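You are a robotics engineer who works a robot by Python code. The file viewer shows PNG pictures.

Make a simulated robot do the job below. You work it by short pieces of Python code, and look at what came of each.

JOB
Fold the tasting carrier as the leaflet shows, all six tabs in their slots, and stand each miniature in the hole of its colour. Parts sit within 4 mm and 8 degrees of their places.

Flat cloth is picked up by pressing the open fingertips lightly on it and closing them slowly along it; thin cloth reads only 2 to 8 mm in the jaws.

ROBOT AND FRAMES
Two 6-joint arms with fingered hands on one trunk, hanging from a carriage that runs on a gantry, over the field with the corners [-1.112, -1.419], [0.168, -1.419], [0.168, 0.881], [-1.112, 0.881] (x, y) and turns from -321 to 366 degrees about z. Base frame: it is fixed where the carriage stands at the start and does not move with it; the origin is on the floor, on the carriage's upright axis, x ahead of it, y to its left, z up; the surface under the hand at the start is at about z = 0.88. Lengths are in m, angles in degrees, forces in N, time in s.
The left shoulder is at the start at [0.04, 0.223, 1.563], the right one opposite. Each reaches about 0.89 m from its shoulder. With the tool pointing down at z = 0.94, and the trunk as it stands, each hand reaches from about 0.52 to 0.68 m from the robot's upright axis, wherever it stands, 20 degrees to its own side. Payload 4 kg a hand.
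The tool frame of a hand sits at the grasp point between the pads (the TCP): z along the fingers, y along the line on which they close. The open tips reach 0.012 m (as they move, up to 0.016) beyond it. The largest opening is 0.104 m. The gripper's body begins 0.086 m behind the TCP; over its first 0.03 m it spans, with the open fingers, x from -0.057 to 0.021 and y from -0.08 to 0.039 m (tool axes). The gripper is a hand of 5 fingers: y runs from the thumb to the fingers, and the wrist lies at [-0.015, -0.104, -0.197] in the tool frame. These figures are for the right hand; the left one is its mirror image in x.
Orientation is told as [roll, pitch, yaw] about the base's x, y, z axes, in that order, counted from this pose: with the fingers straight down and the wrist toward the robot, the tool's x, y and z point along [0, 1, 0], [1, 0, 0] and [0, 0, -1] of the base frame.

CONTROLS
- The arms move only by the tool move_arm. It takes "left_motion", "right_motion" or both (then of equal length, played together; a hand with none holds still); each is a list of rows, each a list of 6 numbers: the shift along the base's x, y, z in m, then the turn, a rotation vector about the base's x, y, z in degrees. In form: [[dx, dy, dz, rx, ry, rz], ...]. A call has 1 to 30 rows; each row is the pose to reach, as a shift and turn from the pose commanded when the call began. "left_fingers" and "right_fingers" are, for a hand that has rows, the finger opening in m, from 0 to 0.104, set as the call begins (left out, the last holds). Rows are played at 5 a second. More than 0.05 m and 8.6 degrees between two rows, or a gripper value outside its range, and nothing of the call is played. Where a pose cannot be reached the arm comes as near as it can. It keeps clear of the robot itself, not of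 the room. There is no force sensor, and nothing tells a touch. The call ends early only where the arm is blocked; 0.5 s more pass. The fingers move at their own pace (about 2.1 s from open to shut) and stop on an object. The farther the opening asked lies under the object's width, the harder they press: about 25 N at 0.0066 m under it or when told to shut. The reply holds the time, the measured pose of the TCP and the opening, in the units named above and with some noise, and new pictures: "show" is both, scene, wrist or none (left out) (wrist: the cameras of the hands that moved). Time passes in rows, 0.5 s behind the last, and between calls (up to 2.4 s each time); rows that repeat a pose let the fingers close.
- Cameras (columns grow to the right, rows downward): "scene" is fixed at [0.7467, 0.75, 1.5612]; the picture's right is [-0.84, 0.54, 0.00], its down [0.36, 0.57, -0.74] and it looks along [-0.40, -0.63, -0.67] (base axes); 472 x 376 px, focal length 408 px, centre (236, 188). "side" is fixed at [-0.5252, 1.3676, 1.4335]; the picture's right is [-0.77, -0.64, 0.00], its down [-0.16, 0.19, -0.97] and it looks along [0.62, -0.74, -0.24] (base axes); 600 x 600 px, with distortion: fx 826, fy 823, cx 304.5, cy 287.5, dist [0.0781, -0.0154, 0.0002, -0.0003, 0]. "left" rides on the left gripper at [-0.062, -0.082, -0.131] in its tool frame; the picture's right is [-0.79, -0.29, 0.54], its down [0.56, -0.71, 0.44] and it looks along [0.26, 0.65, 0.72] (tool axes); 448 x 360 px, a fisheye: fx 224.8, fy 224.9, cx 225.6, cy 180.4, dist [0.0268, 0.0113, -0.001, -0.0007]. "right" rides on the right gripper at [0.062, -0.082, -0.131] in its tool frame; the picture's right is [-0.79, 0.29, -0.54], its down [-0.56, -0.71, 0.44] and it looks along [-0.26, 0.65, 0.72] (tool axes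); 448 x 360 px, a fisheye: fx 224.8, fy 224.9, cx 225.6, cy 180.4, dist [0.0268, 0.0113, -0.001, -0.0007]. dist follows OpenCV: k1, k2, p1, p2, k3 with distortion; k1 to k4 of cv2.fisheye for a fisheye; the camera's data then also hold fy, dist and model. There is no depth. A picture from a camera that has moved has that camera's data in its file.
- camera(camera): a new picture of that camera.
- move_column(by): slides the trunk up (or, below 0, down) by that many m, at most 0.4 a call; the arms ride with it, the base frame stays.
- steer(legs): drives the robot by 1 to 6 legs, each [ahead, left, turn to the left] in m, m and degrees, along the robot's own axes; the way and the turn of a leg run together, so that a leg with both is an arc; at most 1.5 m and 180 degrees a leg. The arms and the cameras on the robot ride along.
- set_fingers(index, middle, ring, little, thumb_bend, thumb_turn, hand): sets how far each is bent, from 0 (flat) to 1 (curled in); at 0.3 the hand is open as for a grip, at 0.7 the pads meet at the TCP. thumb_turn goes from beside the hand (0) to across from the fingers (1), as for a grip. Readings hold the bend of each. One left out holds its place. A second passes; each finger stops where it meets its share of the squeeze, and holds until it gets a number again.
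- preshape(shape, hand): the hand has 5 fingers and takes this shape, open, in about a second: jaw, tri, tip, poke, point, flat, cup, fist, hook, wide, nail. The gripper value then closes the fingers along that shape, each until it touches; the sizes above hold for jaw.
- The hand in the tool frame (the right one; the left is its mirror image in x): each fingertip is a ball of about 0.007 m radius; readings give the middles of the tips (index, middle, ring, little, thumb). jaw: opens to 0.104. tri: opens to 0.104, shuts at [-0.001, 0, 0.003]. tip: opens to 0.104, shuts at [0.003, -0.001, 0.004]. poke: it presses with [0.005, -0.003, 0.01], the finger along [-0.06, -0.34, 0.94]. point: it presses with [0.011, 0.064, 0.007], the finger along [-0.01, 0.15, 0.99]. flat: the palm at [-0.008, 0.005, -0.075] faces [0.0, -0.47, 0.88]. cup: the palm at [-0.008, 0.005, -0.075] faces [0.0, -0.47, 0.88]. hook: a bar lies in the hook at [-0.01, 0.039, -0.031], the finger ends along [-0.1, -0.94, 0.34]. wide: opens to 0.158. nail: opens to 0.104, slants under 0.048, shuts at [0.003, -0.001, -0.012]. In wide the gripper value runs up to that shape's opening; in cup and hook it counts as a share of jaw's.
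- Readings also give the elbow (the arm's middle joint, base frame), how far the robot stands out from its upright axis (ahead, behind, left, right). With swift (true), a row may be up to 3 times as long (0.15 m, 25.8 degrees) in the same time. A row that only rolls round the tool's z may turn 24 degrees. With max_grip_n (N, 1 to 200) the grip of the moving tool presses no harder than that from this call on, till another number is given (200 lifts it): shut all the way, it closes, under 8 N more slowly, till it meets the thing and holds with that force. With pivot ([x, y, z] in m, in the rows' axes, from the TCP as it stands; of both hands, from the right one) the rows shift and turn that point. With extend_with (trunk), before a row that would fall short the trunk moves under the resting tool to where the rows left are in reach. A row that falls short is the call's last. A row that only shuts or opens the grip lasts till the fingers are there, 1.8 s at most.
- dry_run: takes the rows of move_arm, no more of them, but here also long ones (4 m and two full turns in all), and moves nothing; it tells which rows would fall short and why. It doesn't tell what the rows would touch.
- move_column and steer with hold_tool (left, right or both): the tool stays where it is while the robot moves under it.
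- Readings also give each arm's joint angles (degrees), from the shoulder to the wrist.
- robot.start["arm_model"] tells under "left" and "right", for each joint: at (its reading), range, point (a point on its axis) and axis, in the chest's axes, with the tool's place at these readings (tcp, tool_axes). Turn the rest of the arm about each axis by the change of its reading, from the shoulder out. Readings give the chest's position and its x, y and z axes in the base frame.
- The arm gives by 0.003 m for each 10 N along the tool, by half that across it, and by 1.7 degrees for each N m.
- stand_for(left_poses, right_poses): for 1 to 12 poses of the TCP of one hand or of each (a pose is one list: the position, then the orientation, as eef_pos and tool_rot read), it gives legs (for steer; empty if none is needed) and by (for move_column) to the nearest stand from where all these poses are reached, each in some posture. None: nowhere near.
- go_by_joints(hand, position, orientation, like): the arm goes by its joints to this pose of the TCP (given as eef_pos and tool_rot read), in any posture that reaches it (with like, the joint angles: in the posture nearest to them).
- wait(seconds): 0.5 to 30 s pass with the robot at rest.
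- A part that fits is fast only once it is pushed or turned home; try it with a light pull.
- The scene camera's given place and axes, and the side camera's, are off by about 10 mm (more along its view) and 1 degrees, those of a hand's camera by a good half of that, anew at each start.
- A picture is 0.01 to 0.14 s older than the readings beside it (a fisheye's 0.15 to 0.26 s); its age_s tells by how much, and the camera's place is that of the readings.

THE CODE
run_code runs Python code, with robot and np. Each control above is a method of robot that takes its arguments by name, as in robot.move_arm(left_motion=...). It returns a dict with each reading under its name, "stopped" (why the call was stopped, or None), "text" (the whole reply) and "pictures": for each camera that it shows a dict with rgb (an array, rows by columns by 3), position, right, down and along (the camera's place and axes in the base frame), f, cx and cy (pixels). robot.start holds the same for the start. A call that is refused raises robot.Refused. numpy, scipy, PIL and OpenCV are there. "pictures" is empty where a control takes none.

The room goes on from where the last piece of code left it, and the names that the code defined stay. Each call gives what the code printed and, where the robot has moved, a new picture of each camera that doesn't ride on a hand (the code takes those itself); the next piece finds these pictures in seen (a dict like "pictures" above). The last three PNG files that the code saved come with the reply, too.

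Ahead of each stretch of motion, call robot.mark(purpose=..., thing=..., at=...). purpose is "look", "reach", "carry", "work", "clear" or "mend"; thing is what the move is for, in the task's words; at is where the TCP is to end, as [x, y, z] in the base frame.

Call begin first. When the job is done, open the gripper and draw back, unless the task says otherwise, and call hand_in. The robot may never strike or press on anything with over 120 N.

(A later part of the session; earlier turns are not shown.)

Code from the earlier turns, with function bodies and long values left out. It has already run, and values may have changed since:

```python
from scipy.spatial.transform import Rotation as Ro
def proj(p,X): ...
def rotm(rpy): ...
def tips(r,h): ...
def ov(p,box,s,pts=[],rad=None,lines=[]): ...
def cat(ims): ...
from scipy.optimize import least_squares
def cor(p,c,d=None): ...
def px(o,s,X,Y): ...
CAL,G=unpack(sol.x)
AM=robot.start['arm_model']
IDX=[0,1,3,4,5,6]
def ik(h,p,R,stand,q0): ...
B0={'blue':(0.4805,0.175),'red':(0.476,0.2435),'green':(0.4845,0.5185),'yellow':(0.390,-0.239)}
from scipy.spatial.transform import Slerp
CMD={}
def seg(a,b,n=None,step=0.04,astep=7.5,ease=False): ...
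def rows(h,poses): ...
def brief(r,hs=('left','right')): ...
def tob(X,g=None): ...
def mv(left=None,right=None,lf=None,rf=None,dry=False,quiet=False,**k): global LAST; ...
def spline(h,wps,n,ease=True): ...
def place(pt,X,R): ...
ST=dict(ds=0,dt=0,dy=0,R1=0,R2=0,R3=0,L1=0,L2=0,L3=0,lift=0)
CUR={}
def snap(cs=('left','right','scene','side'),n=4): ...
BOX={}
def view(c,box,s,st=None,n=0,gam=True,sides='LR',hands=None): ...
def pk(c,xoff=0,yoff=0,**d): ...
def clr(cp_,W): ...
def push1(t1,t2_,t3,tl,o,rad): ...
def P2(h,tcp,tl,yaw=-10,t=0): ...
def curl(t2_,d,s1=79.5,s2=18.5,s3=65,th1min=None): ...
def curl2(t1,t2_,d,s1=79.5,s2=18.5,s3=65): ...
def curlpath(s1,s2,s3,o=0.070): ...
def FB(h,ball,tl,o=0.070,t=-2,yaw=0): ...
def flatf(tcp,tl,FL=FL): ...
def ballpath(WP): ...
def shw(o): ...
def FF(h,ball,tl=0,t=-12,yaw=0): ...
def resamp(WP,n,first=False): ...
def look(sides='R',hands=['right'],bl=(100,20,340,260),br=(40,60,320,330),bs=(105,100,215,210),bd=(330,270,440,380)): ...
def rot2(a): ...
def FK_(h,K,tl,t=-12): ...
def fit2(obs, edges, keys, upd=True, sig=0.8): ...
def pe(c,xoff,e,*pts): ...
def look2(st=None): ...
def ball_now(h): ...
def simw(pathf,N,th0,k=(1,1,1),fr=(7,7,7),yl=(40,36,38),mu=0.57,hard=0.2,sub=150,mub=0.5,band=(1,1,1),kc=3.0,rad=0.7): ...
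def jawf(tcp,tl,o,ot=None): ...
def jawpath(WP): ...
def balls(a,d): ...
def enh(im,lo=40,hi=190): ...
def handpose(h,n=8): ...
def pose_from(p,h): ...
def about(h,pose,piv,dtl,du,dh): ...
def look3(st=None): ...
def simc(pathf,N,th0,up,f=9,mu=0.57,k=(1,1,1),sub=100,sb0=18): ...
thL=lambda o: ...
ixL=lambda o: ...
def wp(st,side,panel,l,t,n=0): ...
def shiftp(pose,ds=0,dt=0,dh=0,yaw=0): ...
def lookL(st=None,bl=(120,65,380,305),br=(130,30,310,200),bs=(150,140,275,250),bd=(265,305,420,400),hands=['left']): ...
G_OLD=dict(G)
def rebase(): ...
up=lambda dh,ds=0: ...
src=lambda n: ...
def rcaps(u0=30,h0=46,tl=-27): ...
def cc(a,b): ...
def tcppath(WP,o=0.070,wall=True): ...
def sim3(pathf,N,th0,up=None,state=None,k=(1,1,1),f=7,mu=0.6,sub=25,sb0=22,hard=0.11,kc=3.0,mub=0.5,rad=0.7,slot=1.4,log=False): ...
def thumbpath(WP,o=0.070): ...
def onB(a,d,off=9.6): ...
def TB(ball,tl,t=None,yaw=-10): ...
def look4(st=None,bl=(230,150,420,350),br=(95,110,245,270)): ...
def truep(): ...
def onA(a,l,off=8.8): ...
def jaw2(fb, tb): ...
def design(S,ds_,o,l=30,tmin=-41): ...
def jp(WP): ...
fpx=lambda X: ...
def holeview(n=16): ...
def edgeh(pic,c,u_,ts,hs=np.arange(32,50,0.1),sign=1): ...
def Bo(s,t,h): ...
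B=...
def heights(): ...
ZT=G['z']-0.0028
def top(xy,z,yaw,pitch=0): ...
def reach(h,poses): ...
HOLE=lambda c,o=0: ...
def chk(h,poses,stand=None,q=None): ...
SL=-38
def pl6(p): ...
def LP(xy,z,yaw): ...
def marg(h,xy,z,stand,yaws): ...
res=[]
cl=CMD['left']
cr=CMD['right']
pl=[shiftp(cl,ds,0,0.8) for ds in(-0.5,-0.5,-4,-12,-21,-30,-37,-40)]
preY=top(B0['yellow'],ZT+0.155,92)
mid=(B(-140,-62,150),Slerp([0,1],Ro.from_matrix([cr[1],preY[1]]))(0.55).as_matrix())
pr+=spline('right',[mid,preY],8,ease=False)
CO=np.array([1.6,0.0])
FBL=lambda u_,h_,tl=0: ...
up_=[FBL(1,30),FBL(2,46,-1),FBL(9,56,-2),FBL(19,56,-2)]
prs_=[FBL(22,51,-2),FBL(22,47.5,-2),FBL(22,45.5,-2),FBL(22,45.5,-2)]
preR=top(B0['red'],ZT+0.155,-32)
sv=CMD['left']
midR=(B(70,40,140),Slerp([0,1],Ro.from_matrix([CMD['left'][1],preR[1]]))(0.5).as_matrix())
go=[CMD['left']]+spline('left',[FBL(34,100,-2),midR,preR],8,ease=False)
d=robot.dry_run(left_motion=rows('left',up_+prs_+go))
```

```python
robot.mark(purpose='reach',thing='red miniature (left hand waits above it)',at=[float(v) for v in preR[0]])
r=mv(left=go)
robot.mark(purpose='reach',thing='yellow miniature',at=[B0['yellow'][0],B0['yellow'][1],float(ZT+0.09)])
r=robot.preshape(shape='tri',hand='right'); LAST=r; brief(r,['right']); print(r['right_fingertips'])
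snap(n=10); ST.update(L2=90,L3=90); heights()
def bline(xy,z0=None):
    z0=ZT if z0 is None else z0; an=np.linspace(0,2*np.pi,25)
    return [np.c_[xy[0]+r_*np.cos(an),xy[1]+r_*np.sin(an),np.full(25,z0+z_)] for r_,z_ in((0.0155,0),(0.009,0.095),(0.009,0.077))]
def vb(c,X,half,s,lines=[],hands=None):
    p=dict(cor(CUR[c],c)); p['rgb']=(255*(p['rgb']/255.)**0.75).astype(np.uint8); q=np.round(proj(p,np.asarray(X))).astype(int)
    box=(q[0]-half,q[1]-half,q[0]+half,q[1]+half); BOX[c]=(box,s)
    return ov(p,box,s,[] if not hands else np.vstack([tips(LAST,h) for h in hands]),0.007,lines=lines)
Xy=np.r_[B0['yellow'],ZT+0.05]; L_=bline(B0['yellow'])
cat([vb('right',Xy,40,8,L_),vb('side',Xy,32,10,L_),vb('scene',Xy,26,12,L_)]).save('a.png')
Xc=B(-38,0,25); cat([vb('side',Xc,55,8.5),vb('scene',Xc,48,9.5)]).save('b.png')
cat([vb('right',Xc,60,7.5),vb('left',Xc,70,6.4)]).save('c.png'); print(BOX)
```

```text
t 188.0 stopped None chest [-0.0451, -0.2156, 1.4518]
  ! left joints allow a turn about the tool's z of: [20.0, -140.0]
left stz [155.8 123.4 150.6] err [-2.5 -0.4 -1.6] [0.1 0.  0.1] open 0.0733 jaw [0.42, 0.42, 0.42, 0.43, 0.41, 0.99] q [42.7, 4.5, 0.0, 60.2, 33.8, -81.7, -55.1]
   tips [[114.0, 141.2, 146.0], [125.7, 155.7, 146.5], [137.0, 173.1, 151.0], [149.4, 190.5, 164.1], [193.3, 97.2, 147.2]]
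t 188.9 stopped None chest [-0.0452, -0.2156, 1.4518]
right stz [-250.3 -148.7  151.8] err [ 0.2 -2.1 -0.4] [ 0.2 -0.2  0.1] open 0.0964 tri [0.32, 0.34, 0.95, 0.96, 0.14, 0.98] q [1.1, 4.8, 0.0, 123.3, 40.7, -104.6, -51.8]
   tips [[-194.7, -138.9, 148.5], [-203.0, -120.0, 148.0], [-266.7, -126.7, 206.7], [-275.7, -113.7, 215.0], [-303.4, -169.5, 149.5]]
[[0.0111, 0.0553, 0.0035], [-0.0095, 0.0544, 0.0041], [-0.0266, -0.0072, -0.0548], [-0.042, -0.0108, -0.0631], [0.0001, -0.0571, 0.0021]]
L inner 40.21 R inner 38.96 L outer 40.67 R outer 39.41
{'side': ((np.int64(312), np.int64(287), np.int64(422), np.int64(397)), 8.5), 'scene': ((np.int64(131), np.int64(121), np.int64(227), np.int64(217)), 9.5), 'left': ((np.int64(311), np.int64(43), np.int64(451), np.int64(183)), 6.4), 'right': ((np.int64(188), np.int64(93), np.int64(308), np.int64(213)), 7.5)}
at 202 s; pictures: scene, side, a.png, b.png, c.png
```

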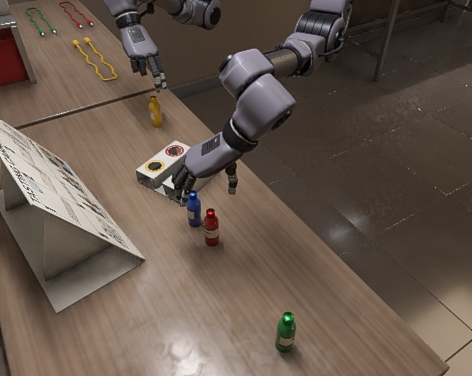

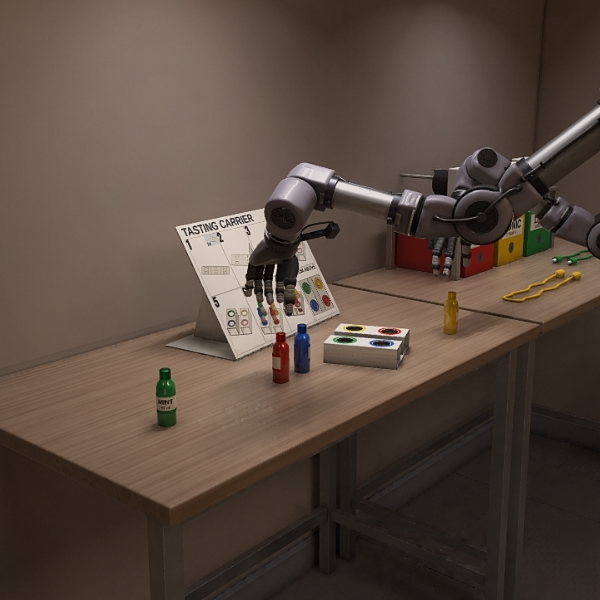

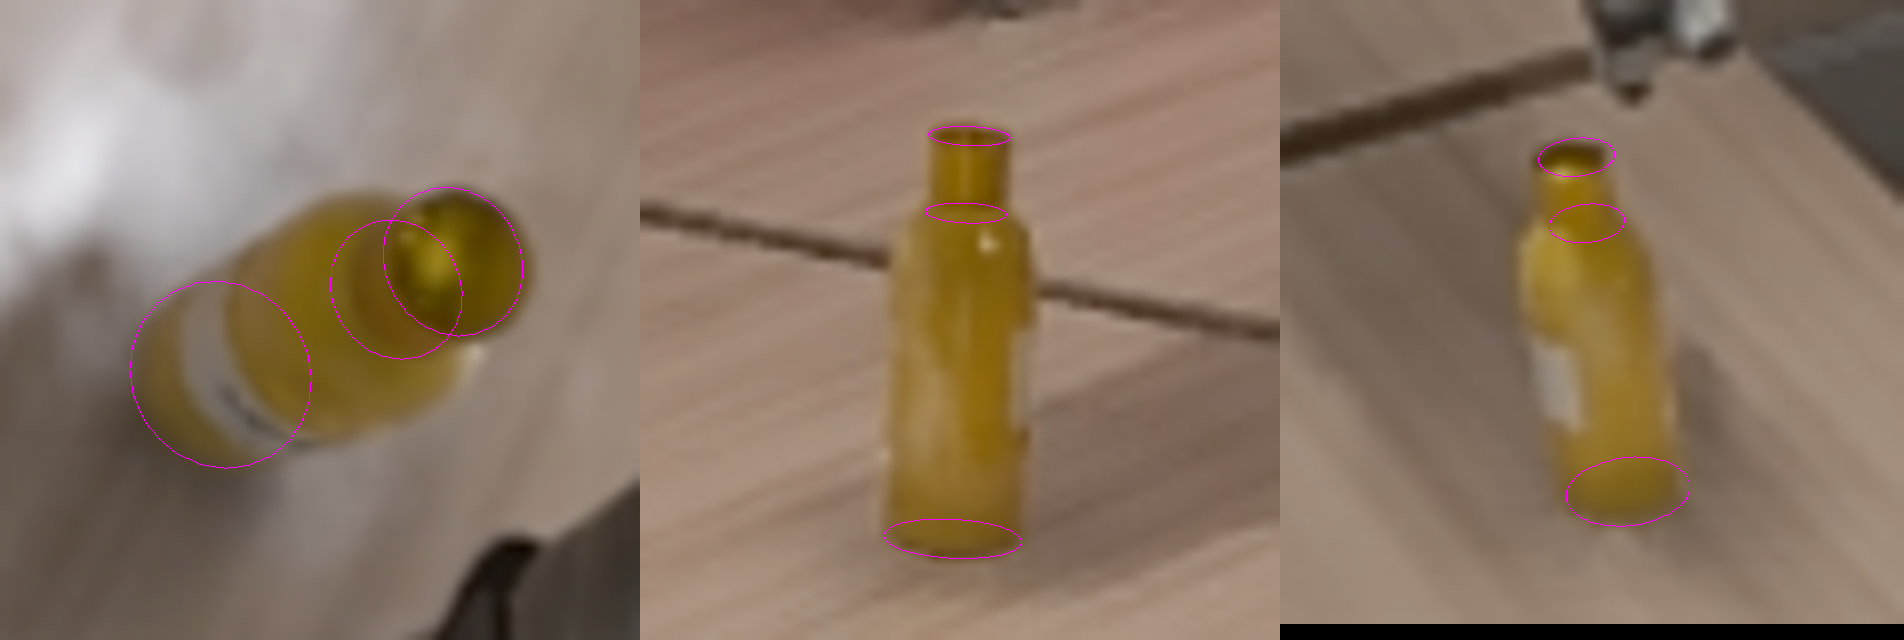

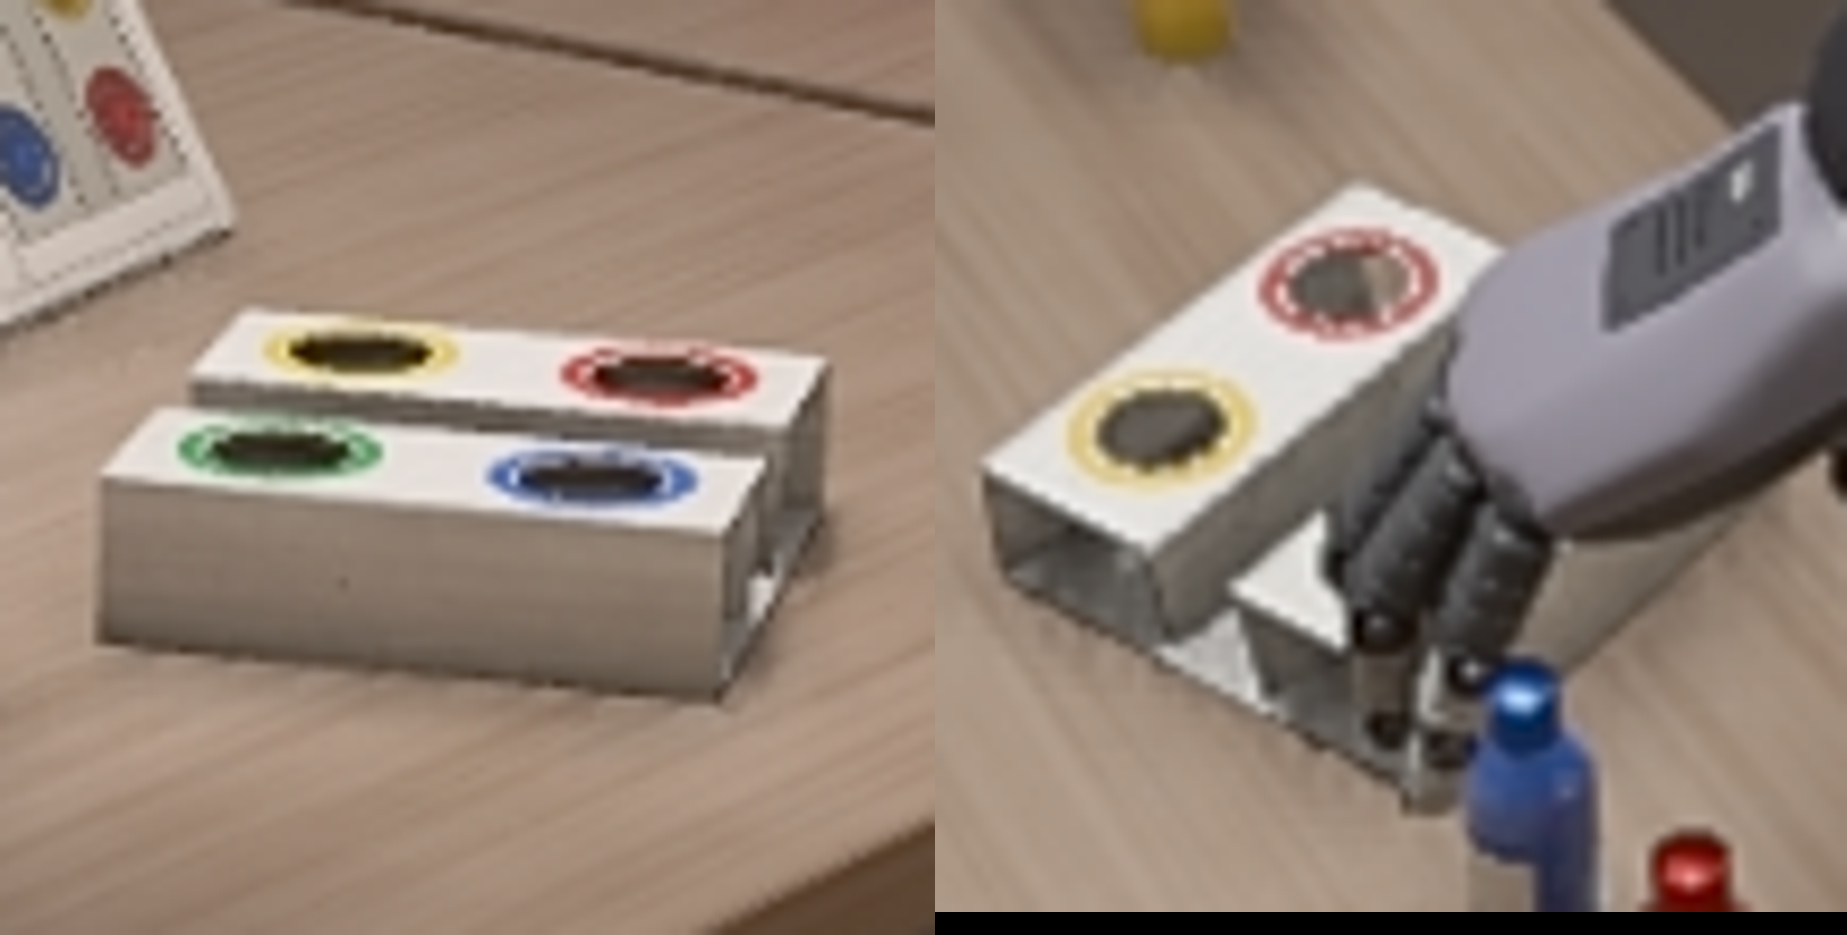

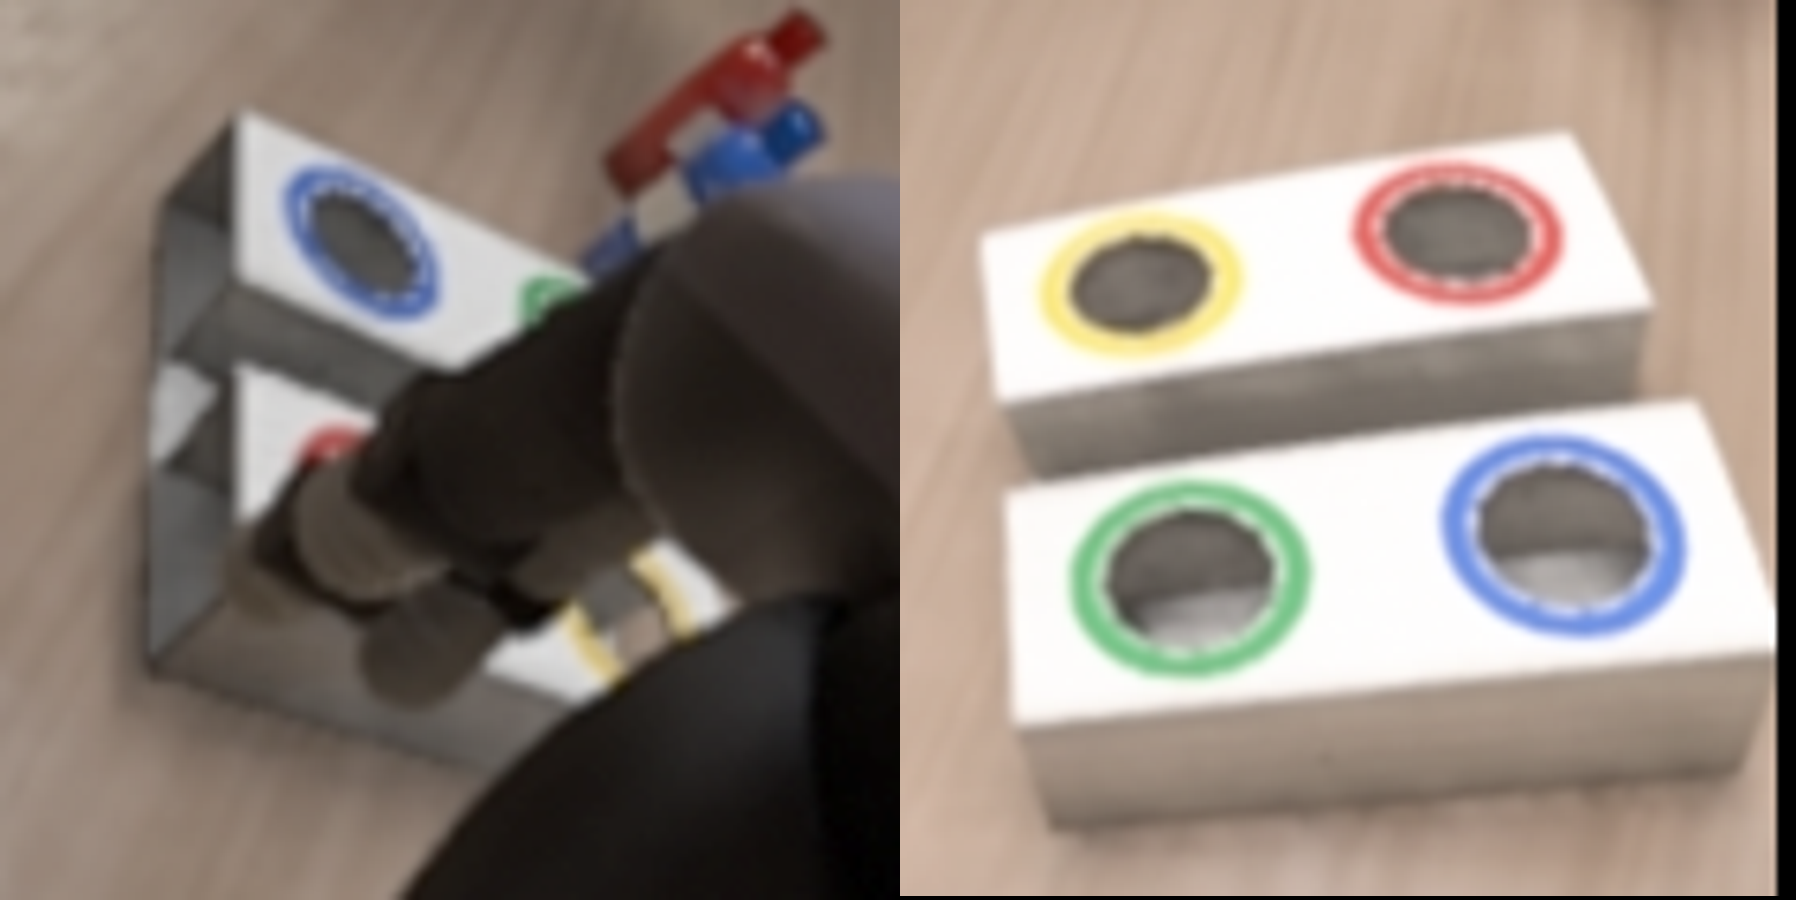

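```python
obs=pk('side',h_R_F_o=(361,353),h_R_N_o=(659,375),h_L_F_o=(280,451),h_L_N_o=(592,480),c2_L_F_o=(103,475),c2_L_N_o=(722,533),c2_R_N_o=(831,358),c2_R_F_o=(245,309),c1_L_N_o=(718,703),c1_L_F_o=(97,643))
obs+=pk('scene',935,h_R_F_o=(1161,429),h_R_N_o=(1349,285),c2_R_F_o=(981,467),c2_R_N_o=(1360,180),c3_R_F_o=(1150,550),c3_L_F_o=(1231,590))
obs+=pk('right',h_L_N_o=(361,243),c2_L_N_o=(240,108),c3_L_N_o=(236,276),c3_R_N_o=(238,362))
obs+=pk('left',900,h_R_F_o=(1141,284),h_R_N_o=(1458,233),h_L_F_o=(1190,578),h_L_N_o=(1563,533),c2_R_F_o=(979,238),c2_R_N_o=(1570,131),c3_R_F_o=(998,402),c3_R_N_o=(1654,305),c3_L_F_o=(1003,493),c3_L_N_o=(1697,399),c2_L_F_o=(1016,724))
ST.update(L1=90,L2=90,L3=90)
fit2(obs,[],['ds','dt','dy','L1','L2','R1','R2'],upd=False)
fit2(obs,[],['ds','dt','dy']); rebase()
print(tob(np.r_[G_OLD['cx'],G_OLD['cy'],G['z']])*1000,np.degrees(G['yaw']-G_OLD['yaw']))
vb('right',Xy,40,8);vb('side',Xy,32,10);vb('scene',Xy,26,12)
def fitb(ob,x0):
    def f(x): return np.concatenate([(proj(cor(CUR[c],c),np.r_[x,ZT+z_])-px(BOX[c][0][:2],BOX[c][1],X-xo,Y))*(1 if c in('left','right') else 1.2) for c,xo,z_,(X,Y) in ob])
    s=least_squares(f,np.array(x0,float)); print(np.round(s.x,4),np.round((s.x-x0)*1000,1),np.round(s.fun,1)); return s.x
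BY=fitb([('right',0,0.095,(464,263)),('right',0,0,(222,375)),('side',640,0.095,(971,136)),('side',640,0,(954,538)),('scene',1280,0.095,(1571,158)),('scene',1280,0,(1624,490))],B0['yellow'])
print(tob(pose_from(CUR['right'],'right')[0])*1000,tob(CMD['right'][0])*1000)
```

```text
{'ds': (-38.4, 2.0), 'dt': (-0.3, 0.3), 'dy': (0.5, 0.2), 'L1': (93.9, 3.1), 'L2': (85.2, 3.3), 'R1': (89.8, 3.0), 'R2': (89.5, 3.2)} rms 0.49 [ 1.7 -0.6  0.8 -0.5  0.3  0.4] edge res []
R [[74.0, -1.4], [74.0, 38.6], [16.0, 38.6], [16.0, -3.0]]
L [[74.0, -1.4], [74.0, 38.6], [16.0, 38.6], [16.0, -3.0]]
{'ds': (-39.7, 0.5), 'dt': (-0.4, 0.3), 'dy': (0.4, 0.2)} rms 0.71 [ 1.9 -1.1  0.8 -0.2  0.3  0.3] edge res []
axis check [-0. -0.  0.] 23.75974925271834
[-25.81983543  -3.29726327   0.        ] 1.5092576311078085
[ 0.3906 -0.239 ] [ 0.6 -0. ] [-0.7  0.1  0.4  0.1 -0.5 -0.  -0.4  0.   0.3 -0.   0.2  0.2]
[-208.37441563 -148.74802452  152.08395552] [-209.72740948 -147.55986183  152.2       ]
at 202 s; pictures: none, as the robot has not moved
```

```python
CAPO={'right':np.array([-0.001,0.001,0.004]),'left':np.array([0.001,0.001,0.004])}
def gpose(h,xy,zcap,yaw): return place(CAPO[h],np.r_[xy[0],xy[1],zcap],rotm([0,0,yaw]))
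gY=gpose('right',BY,ZT+0.0855,92)
pr=seg(CMD['right'],gY,5,ease=True)
robot.mark(purpose='reach',thing='yellow miniature, by its cap',at=[float(v) for v in gY[0]])
r=mv(right=pr,rf=0.036)
snap(('right','side'),n=1)
i1=[vb('right',np.r_[BY,ZT+0.07],55,6,bline(BY),['right']),vb('side',np.r_[BY,ZT+0.06],36,9.1,bline(BY),['right'])]
e=np.mean(tips(r,'right')[[0,1]],0)*0.5+0.5*tips(r,'right')[4]; print('grip centre - cap',np.round((e-np.r_[BY,ZT+0.085])*1000,1))
cat(i1).save('a.png')
if np.linalg.norm(e-np.r_[BY,ZT+0.085])<0.004:
    r=mv(right=[gY],rf=0.0,max_grip_n=10); print(r['right_fingertips'])
    snap(('right','side','scene'),n=2)
    cat([vb('right',np.r_[BY,ZT+0.06],55,6,bline(BY),['right']),vb('side',np.r_[BY,ZT+0.06],36,9.1,bline(BY),['right']),vb('scene',np.r_[BY,ZT+0.06],27,12,bline(BY))]).save('b.png')
```

```text
t 203.4 stopped None chest [-0.0452, -0.2156, 1.4518]
  ! right joints allow a turn about the tool's z of: [50.0, -30.0]
right stz [-211.4 -148.    85. ] err [-0.8  0.3 -1.7] [ 0.2 -0.2  0.1] open 0.0382 tri [0.55, 0.56, 0.95, 0.96, 0.54, 1.0] q [-1.7, 3.8, 0.0, 113.8, 38.4, -95.2, -59.9]
   tips [[-184.6, -146.3, 80.9], [-190.3, -129.0, 81.7], [-228.0, -126.2, 139.9], [-237.1, -113.2, 148.2], [-237.3, -158.9, 81.7]]
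grip centre - cap [-0.2 -2.7 -0.7]
t 204.9 stopped None chest [-0.0451, -0.2156, 1.4518]
  ! right joints allow a turn about the tool's z of: [50.0, -30.0]
right stz [-211.  -147.8   85.4] err [-0.5  0.5 -1.3] [ 0.3 -0.2  0.1] open 0.0136 tri [0.67, 0.66, 0.97, 0.98, 0.63, 1.0] q [-1.7, 3.8, 0.0, 113.9, 38.4, -95.2, -59.9]
   tips [[-199.7, -149.8, 81.6], [-203.6, -134.1, 82.5], [-227.3, -126.0, 142.8], [-236.2, -113.0, 149.9], [-226.5, -153.1, 82.7]]
[[0.0061, 0.0098, 0.0039], [-0.01, 0.012, 0.003], [-0.0265, -0.0067, -0.0573], [-0.0419, -0.0102, -0.0644], [-0.0008, -0.0163, 0.0026]]
at 205 s; pictures: scene, side, a.png, b.png
```

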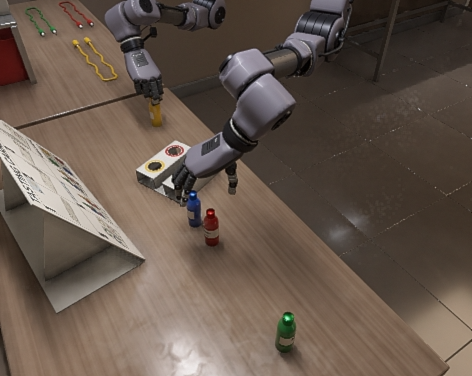

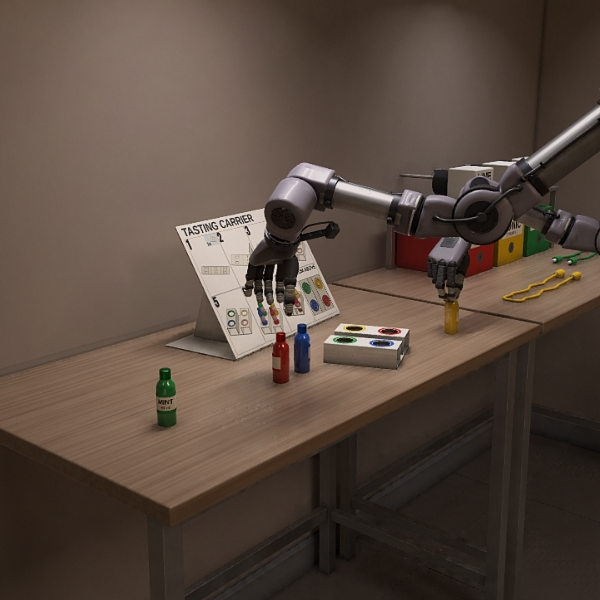

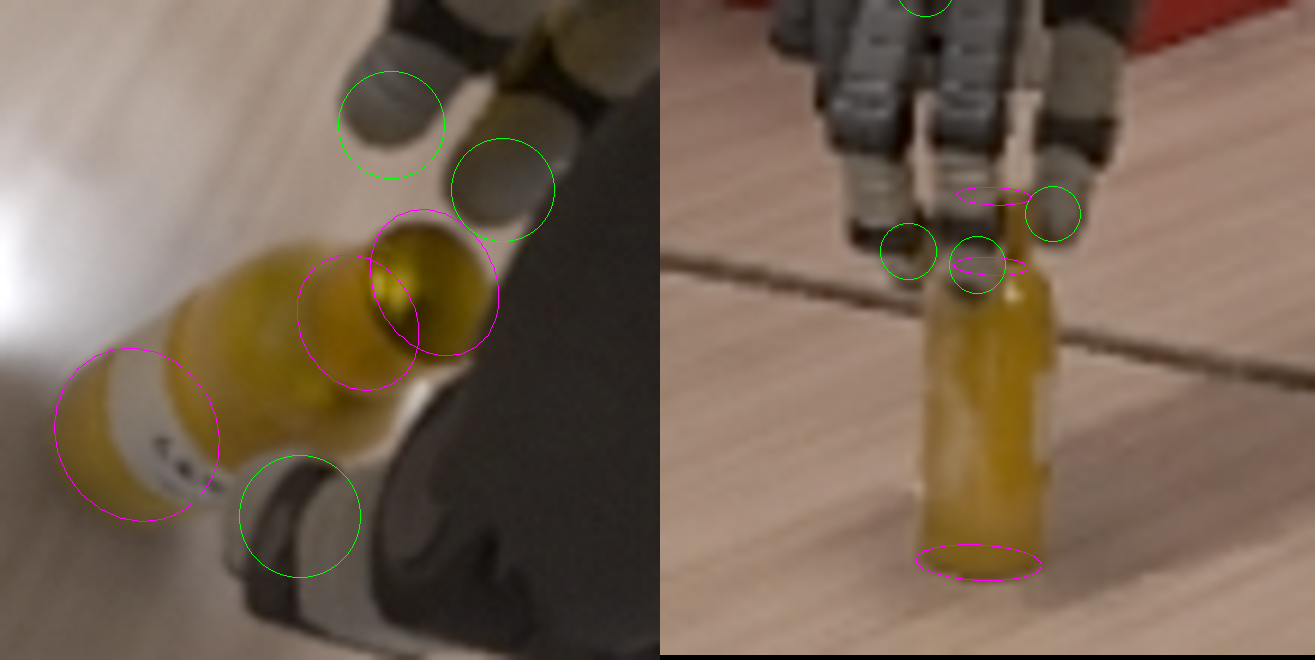

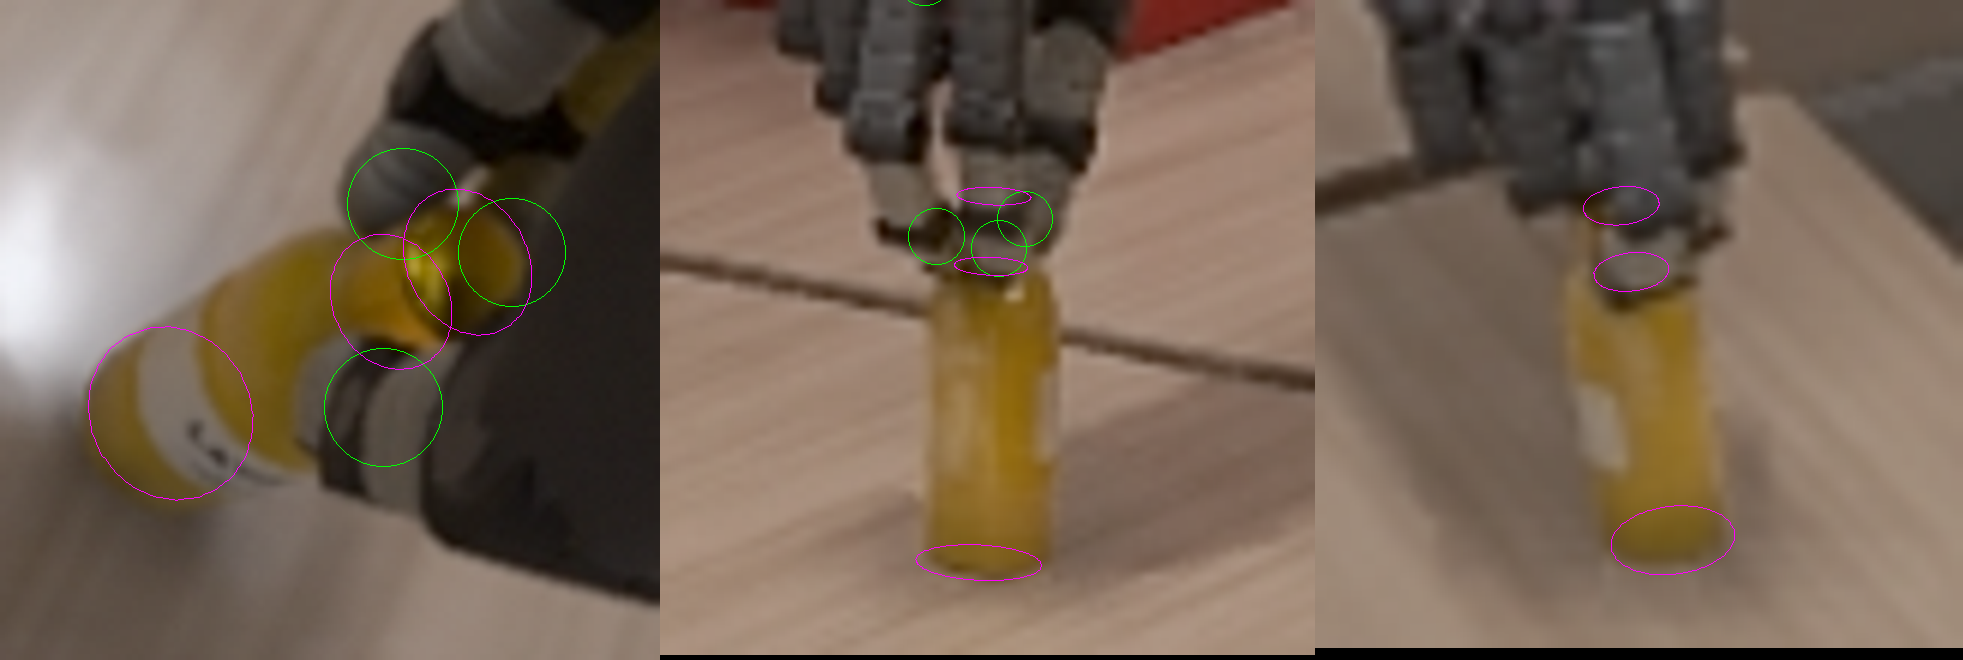

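```python
def carry(h,c,gp,bot,yaw1,hov=0.047,apex=0.075,via=None,n=11):
    # bot: the bottle's bottom centre in the tool frame
    tg=place(bot,HOLE(c)+np.array([0,0,hov]),rotm([0,0,yaw1])); p0,Ra=CMD[h]; sl=Slerp([0,1],Ro.from_matrix([Ra,tg[1]]))
    zc=tg[0][2]-hov+apex
    W=[(p0+[0,0,0.022],Ra),(np.r_[(p0+0.22*(tg[0]-p0))[:2],zc-0.008],sl(0.22).as_matrix()),(np.r_[(p0+0.72*(tg[0]-p0))[:2],zc],sl(0.75).as_matrix()),tg] if via is None else via(p0,Ra,tg,sl)
    return spline(h,W,n)
BOT={'yellow':np.array([-0.0012,-0.0016,gY[0][2]-0.0013-ZT])}
pr=carry('right','yellow',gY,BOT['yellow'],98,hov=0.049,n=12)
print([np.round(tob(p+R@BOT['yellow'])*1000).tolist() for p,R in pr])
d=mv(right=pr,dry=True)
def hover(h,c,n=3):
    snap(n=n); H=HOLE(c)+np.array([0,0,0.04]); an=np.linspace(0,2*np.pi,25)
    ring=lambda X,r_:X+np.c_[r_*np.cos(an),r_*np.sin(an),0*an]
    p,R=np.array(LAST[h+'_eef_pos']),rotm(LAST[h+'_tool_rot']); b=p+R@BOT[c]; print('bottom - hole (s,t,h)',np.round((tob(b)-tob(H))*1000,1))
    L_=[ring(H,0.0177),ring(b,0.0155)]; o='left' if h=='right' else 'right'
    cat([vb(h,H,32,14,L_),vb(o,H,28,16,L_)]).save('a.png')
    cat([vb('side',H+[0,0,0.01],24,18,L_),vb('scene',H+[0,0,0.01],20,21.6,L_)]).save('b.png')
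    cat([vb(h,H,32,7.5),vb(o,H,28,8.6),vb('side',H+[0,0,0.01],24,10),vb('scene',H+[0,0,0.01],20,12)]).save('c.png')
if 'every row' in d['text']:
    robot.mark(purpose='carry',thing='yellow miniature to the yellow hole',at=[float(v) for v in pr[-1][0]-[0,0,0.049]])
    r=mv(right=pr); hover('right','yellow')
```

```text
[[-213.0, -148.0, 17.0], [-208.0, -143.0, 35.0], [-196.0, -129.0, 52.0], [-178.0, -110.0, 66.0], [-159.0, -88.0, 75.0], [-139.0, -67.0, 80.0], [-120.0, -45.0, 81.0], [-102.0, -25.0, 78.0], [-85.0, -6.0, 72.0], [-70.0, 11.0, 64.0], [-56.0, 26.0, 56.0], [-45.0, 38.0, 49.0]]
right hand would fall short: row 7, 8, 9, 10, 11, 12 (row 7: the arm would meet the robot's body; short by 0.022 m and 1.0 degrees; another posture of the arm reaches the last pose; with extend_with the robot looks for a place from which the rows are in reach)
right fingertips at the last pose, as now bent (base frame): [[0.484, -0.003, 1.014], [0.5, 0.001, 1.015], [0.518, -0.016, 1.076], [0.535, -0.017, 1.082], [0.494, -0.027, 1.016]]
at 205 s; pictures: scene, side
```

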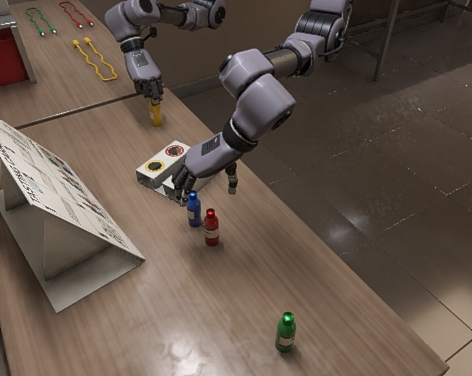

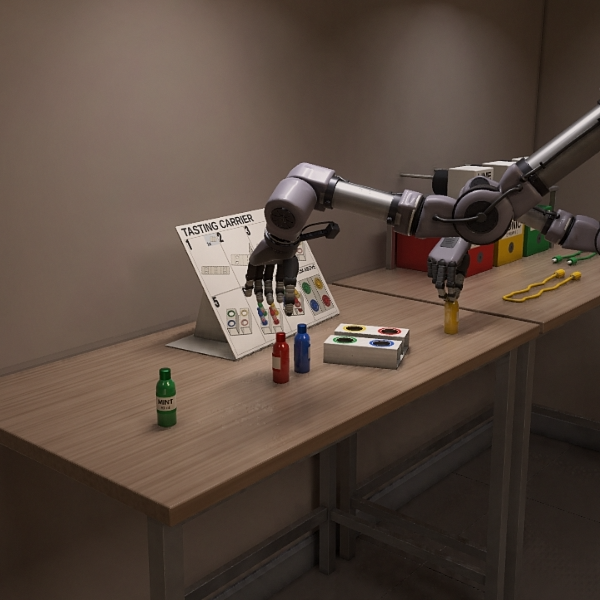

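```python
for yw,ap in((108,0.062),(116,0.062),(124,0.062),(132,0.062)):
    pr=carry('right','yellow',gY,BOT['yellow'],yw,hov=0.048,apex=ap,n=12); dn=[(pr[-1][0]-[0,0,z],pr[-1][1]) for z in(0.025,0.049)]
    print(yw,ap,reach('right',pr+dn),chk('right',[pr[6],pr[-1],dn[-1]]))
```

```text
108 0.062 ok [([20, -13, 98, 24, -107, -66], 0.0), ([37, -18, 65, 22, -94, -73], 0.0), ([38, -16, 56, 23, -86, -77], 0.0)]
116 0.062 ok [([22, -13, 96, 26, -109, -69], 0.0), ([40, -17, 60, 24, -96, -79], 0.0), ([41, -16, 49, 25, -88, -84], 0.0)]
124 0.062 ok [([23, -12, 94, 27, -111, -72], 0.0), ([44, -17, 53, 25, -98, -86], 0.0), ([46, -15, 41, 26, -89, -91], 0.0)]
132 0.062 ok [([24, -12, 92, 28, -113, -76], 0.0), ([48, -16, 46, 26, -99, -94], 0.0), ([53, -15, 27, 28, -87, -100], 0.0)]
at 205 s; pictures: scene, side
```

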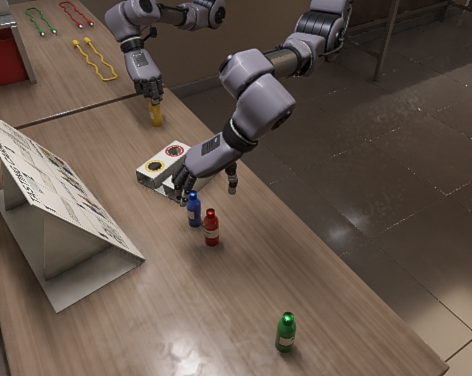

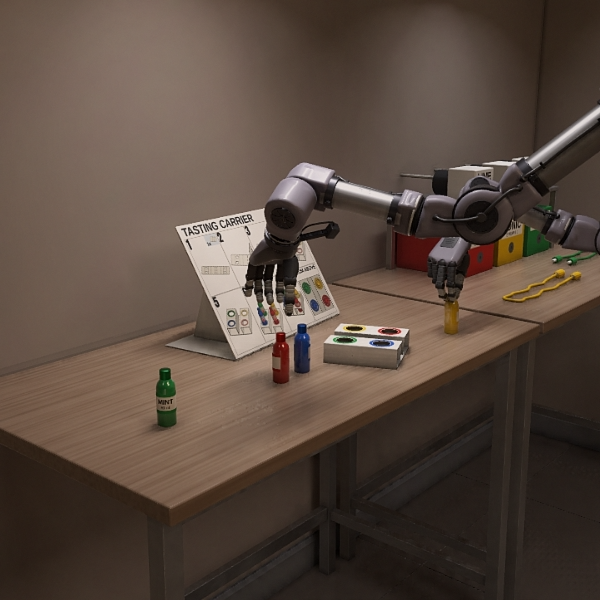

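```python
pr=carry('right','yellow',gY,BOT['yellow'],116,hov=0.048,apex=0.062,n=12)
print([np.round(tob(p+R@BOT['yellow'])*1000).tolist() for p,R in pr])
robot.mark(purpose='carry',thing='yellow miniature to the yellow hole',at=[float(v) for v in pr[-1][0]-[0,0,0.048]])
r=mv(right=pr); hover('right','yellow')
```

```text
[[-213.0, -148.0, 16.0], [-208.0, -142.0, 33.0], [-194.0, -127.0, 45.0], [-175.0, -106.0, 54.0], [-156.0, -85.0, 60.0], [-137.0, -64.0, 64.0], [-119.0, -44.0, 65.0], [-102.0, -25.0, 64.0], [-86.0, -7.0, 61.0], [-70.0, 10.0, 56.0], [-56.0, 25.0, 52.0], [-45.0, 38.0, 48.0]]
t 207.8 stopped None chest [-0.0454, -0.2157, 1.4518]
  ! right joints allow a turn about the tool's z of: [10.0, -30.0]
right stz [-43.   35.1 133.7] err [ 0.5 -1.6 -2.5] [-0.2  0.2  0.1] open 0.0116 tri [0.67, 0.67, 1.0, 1.0, 0.64, 1.0] q [40.7, -16.9, 0.0, 58.9, 24.1, -95.8, -79.6]
   tips [[-33.5, 28.6, 129.8], [-30.2, 44.6, 129.9], [-46.8, 62.6, 198.5], [-48.9, 78.4, 203.8], [-59.2, 36.6, 131.2]]
bottom - hole (s,t,h) [ 0.3 -2.1  5.5]
at 208 s; pictures: scene, side, a.png, b.png, c.png
```

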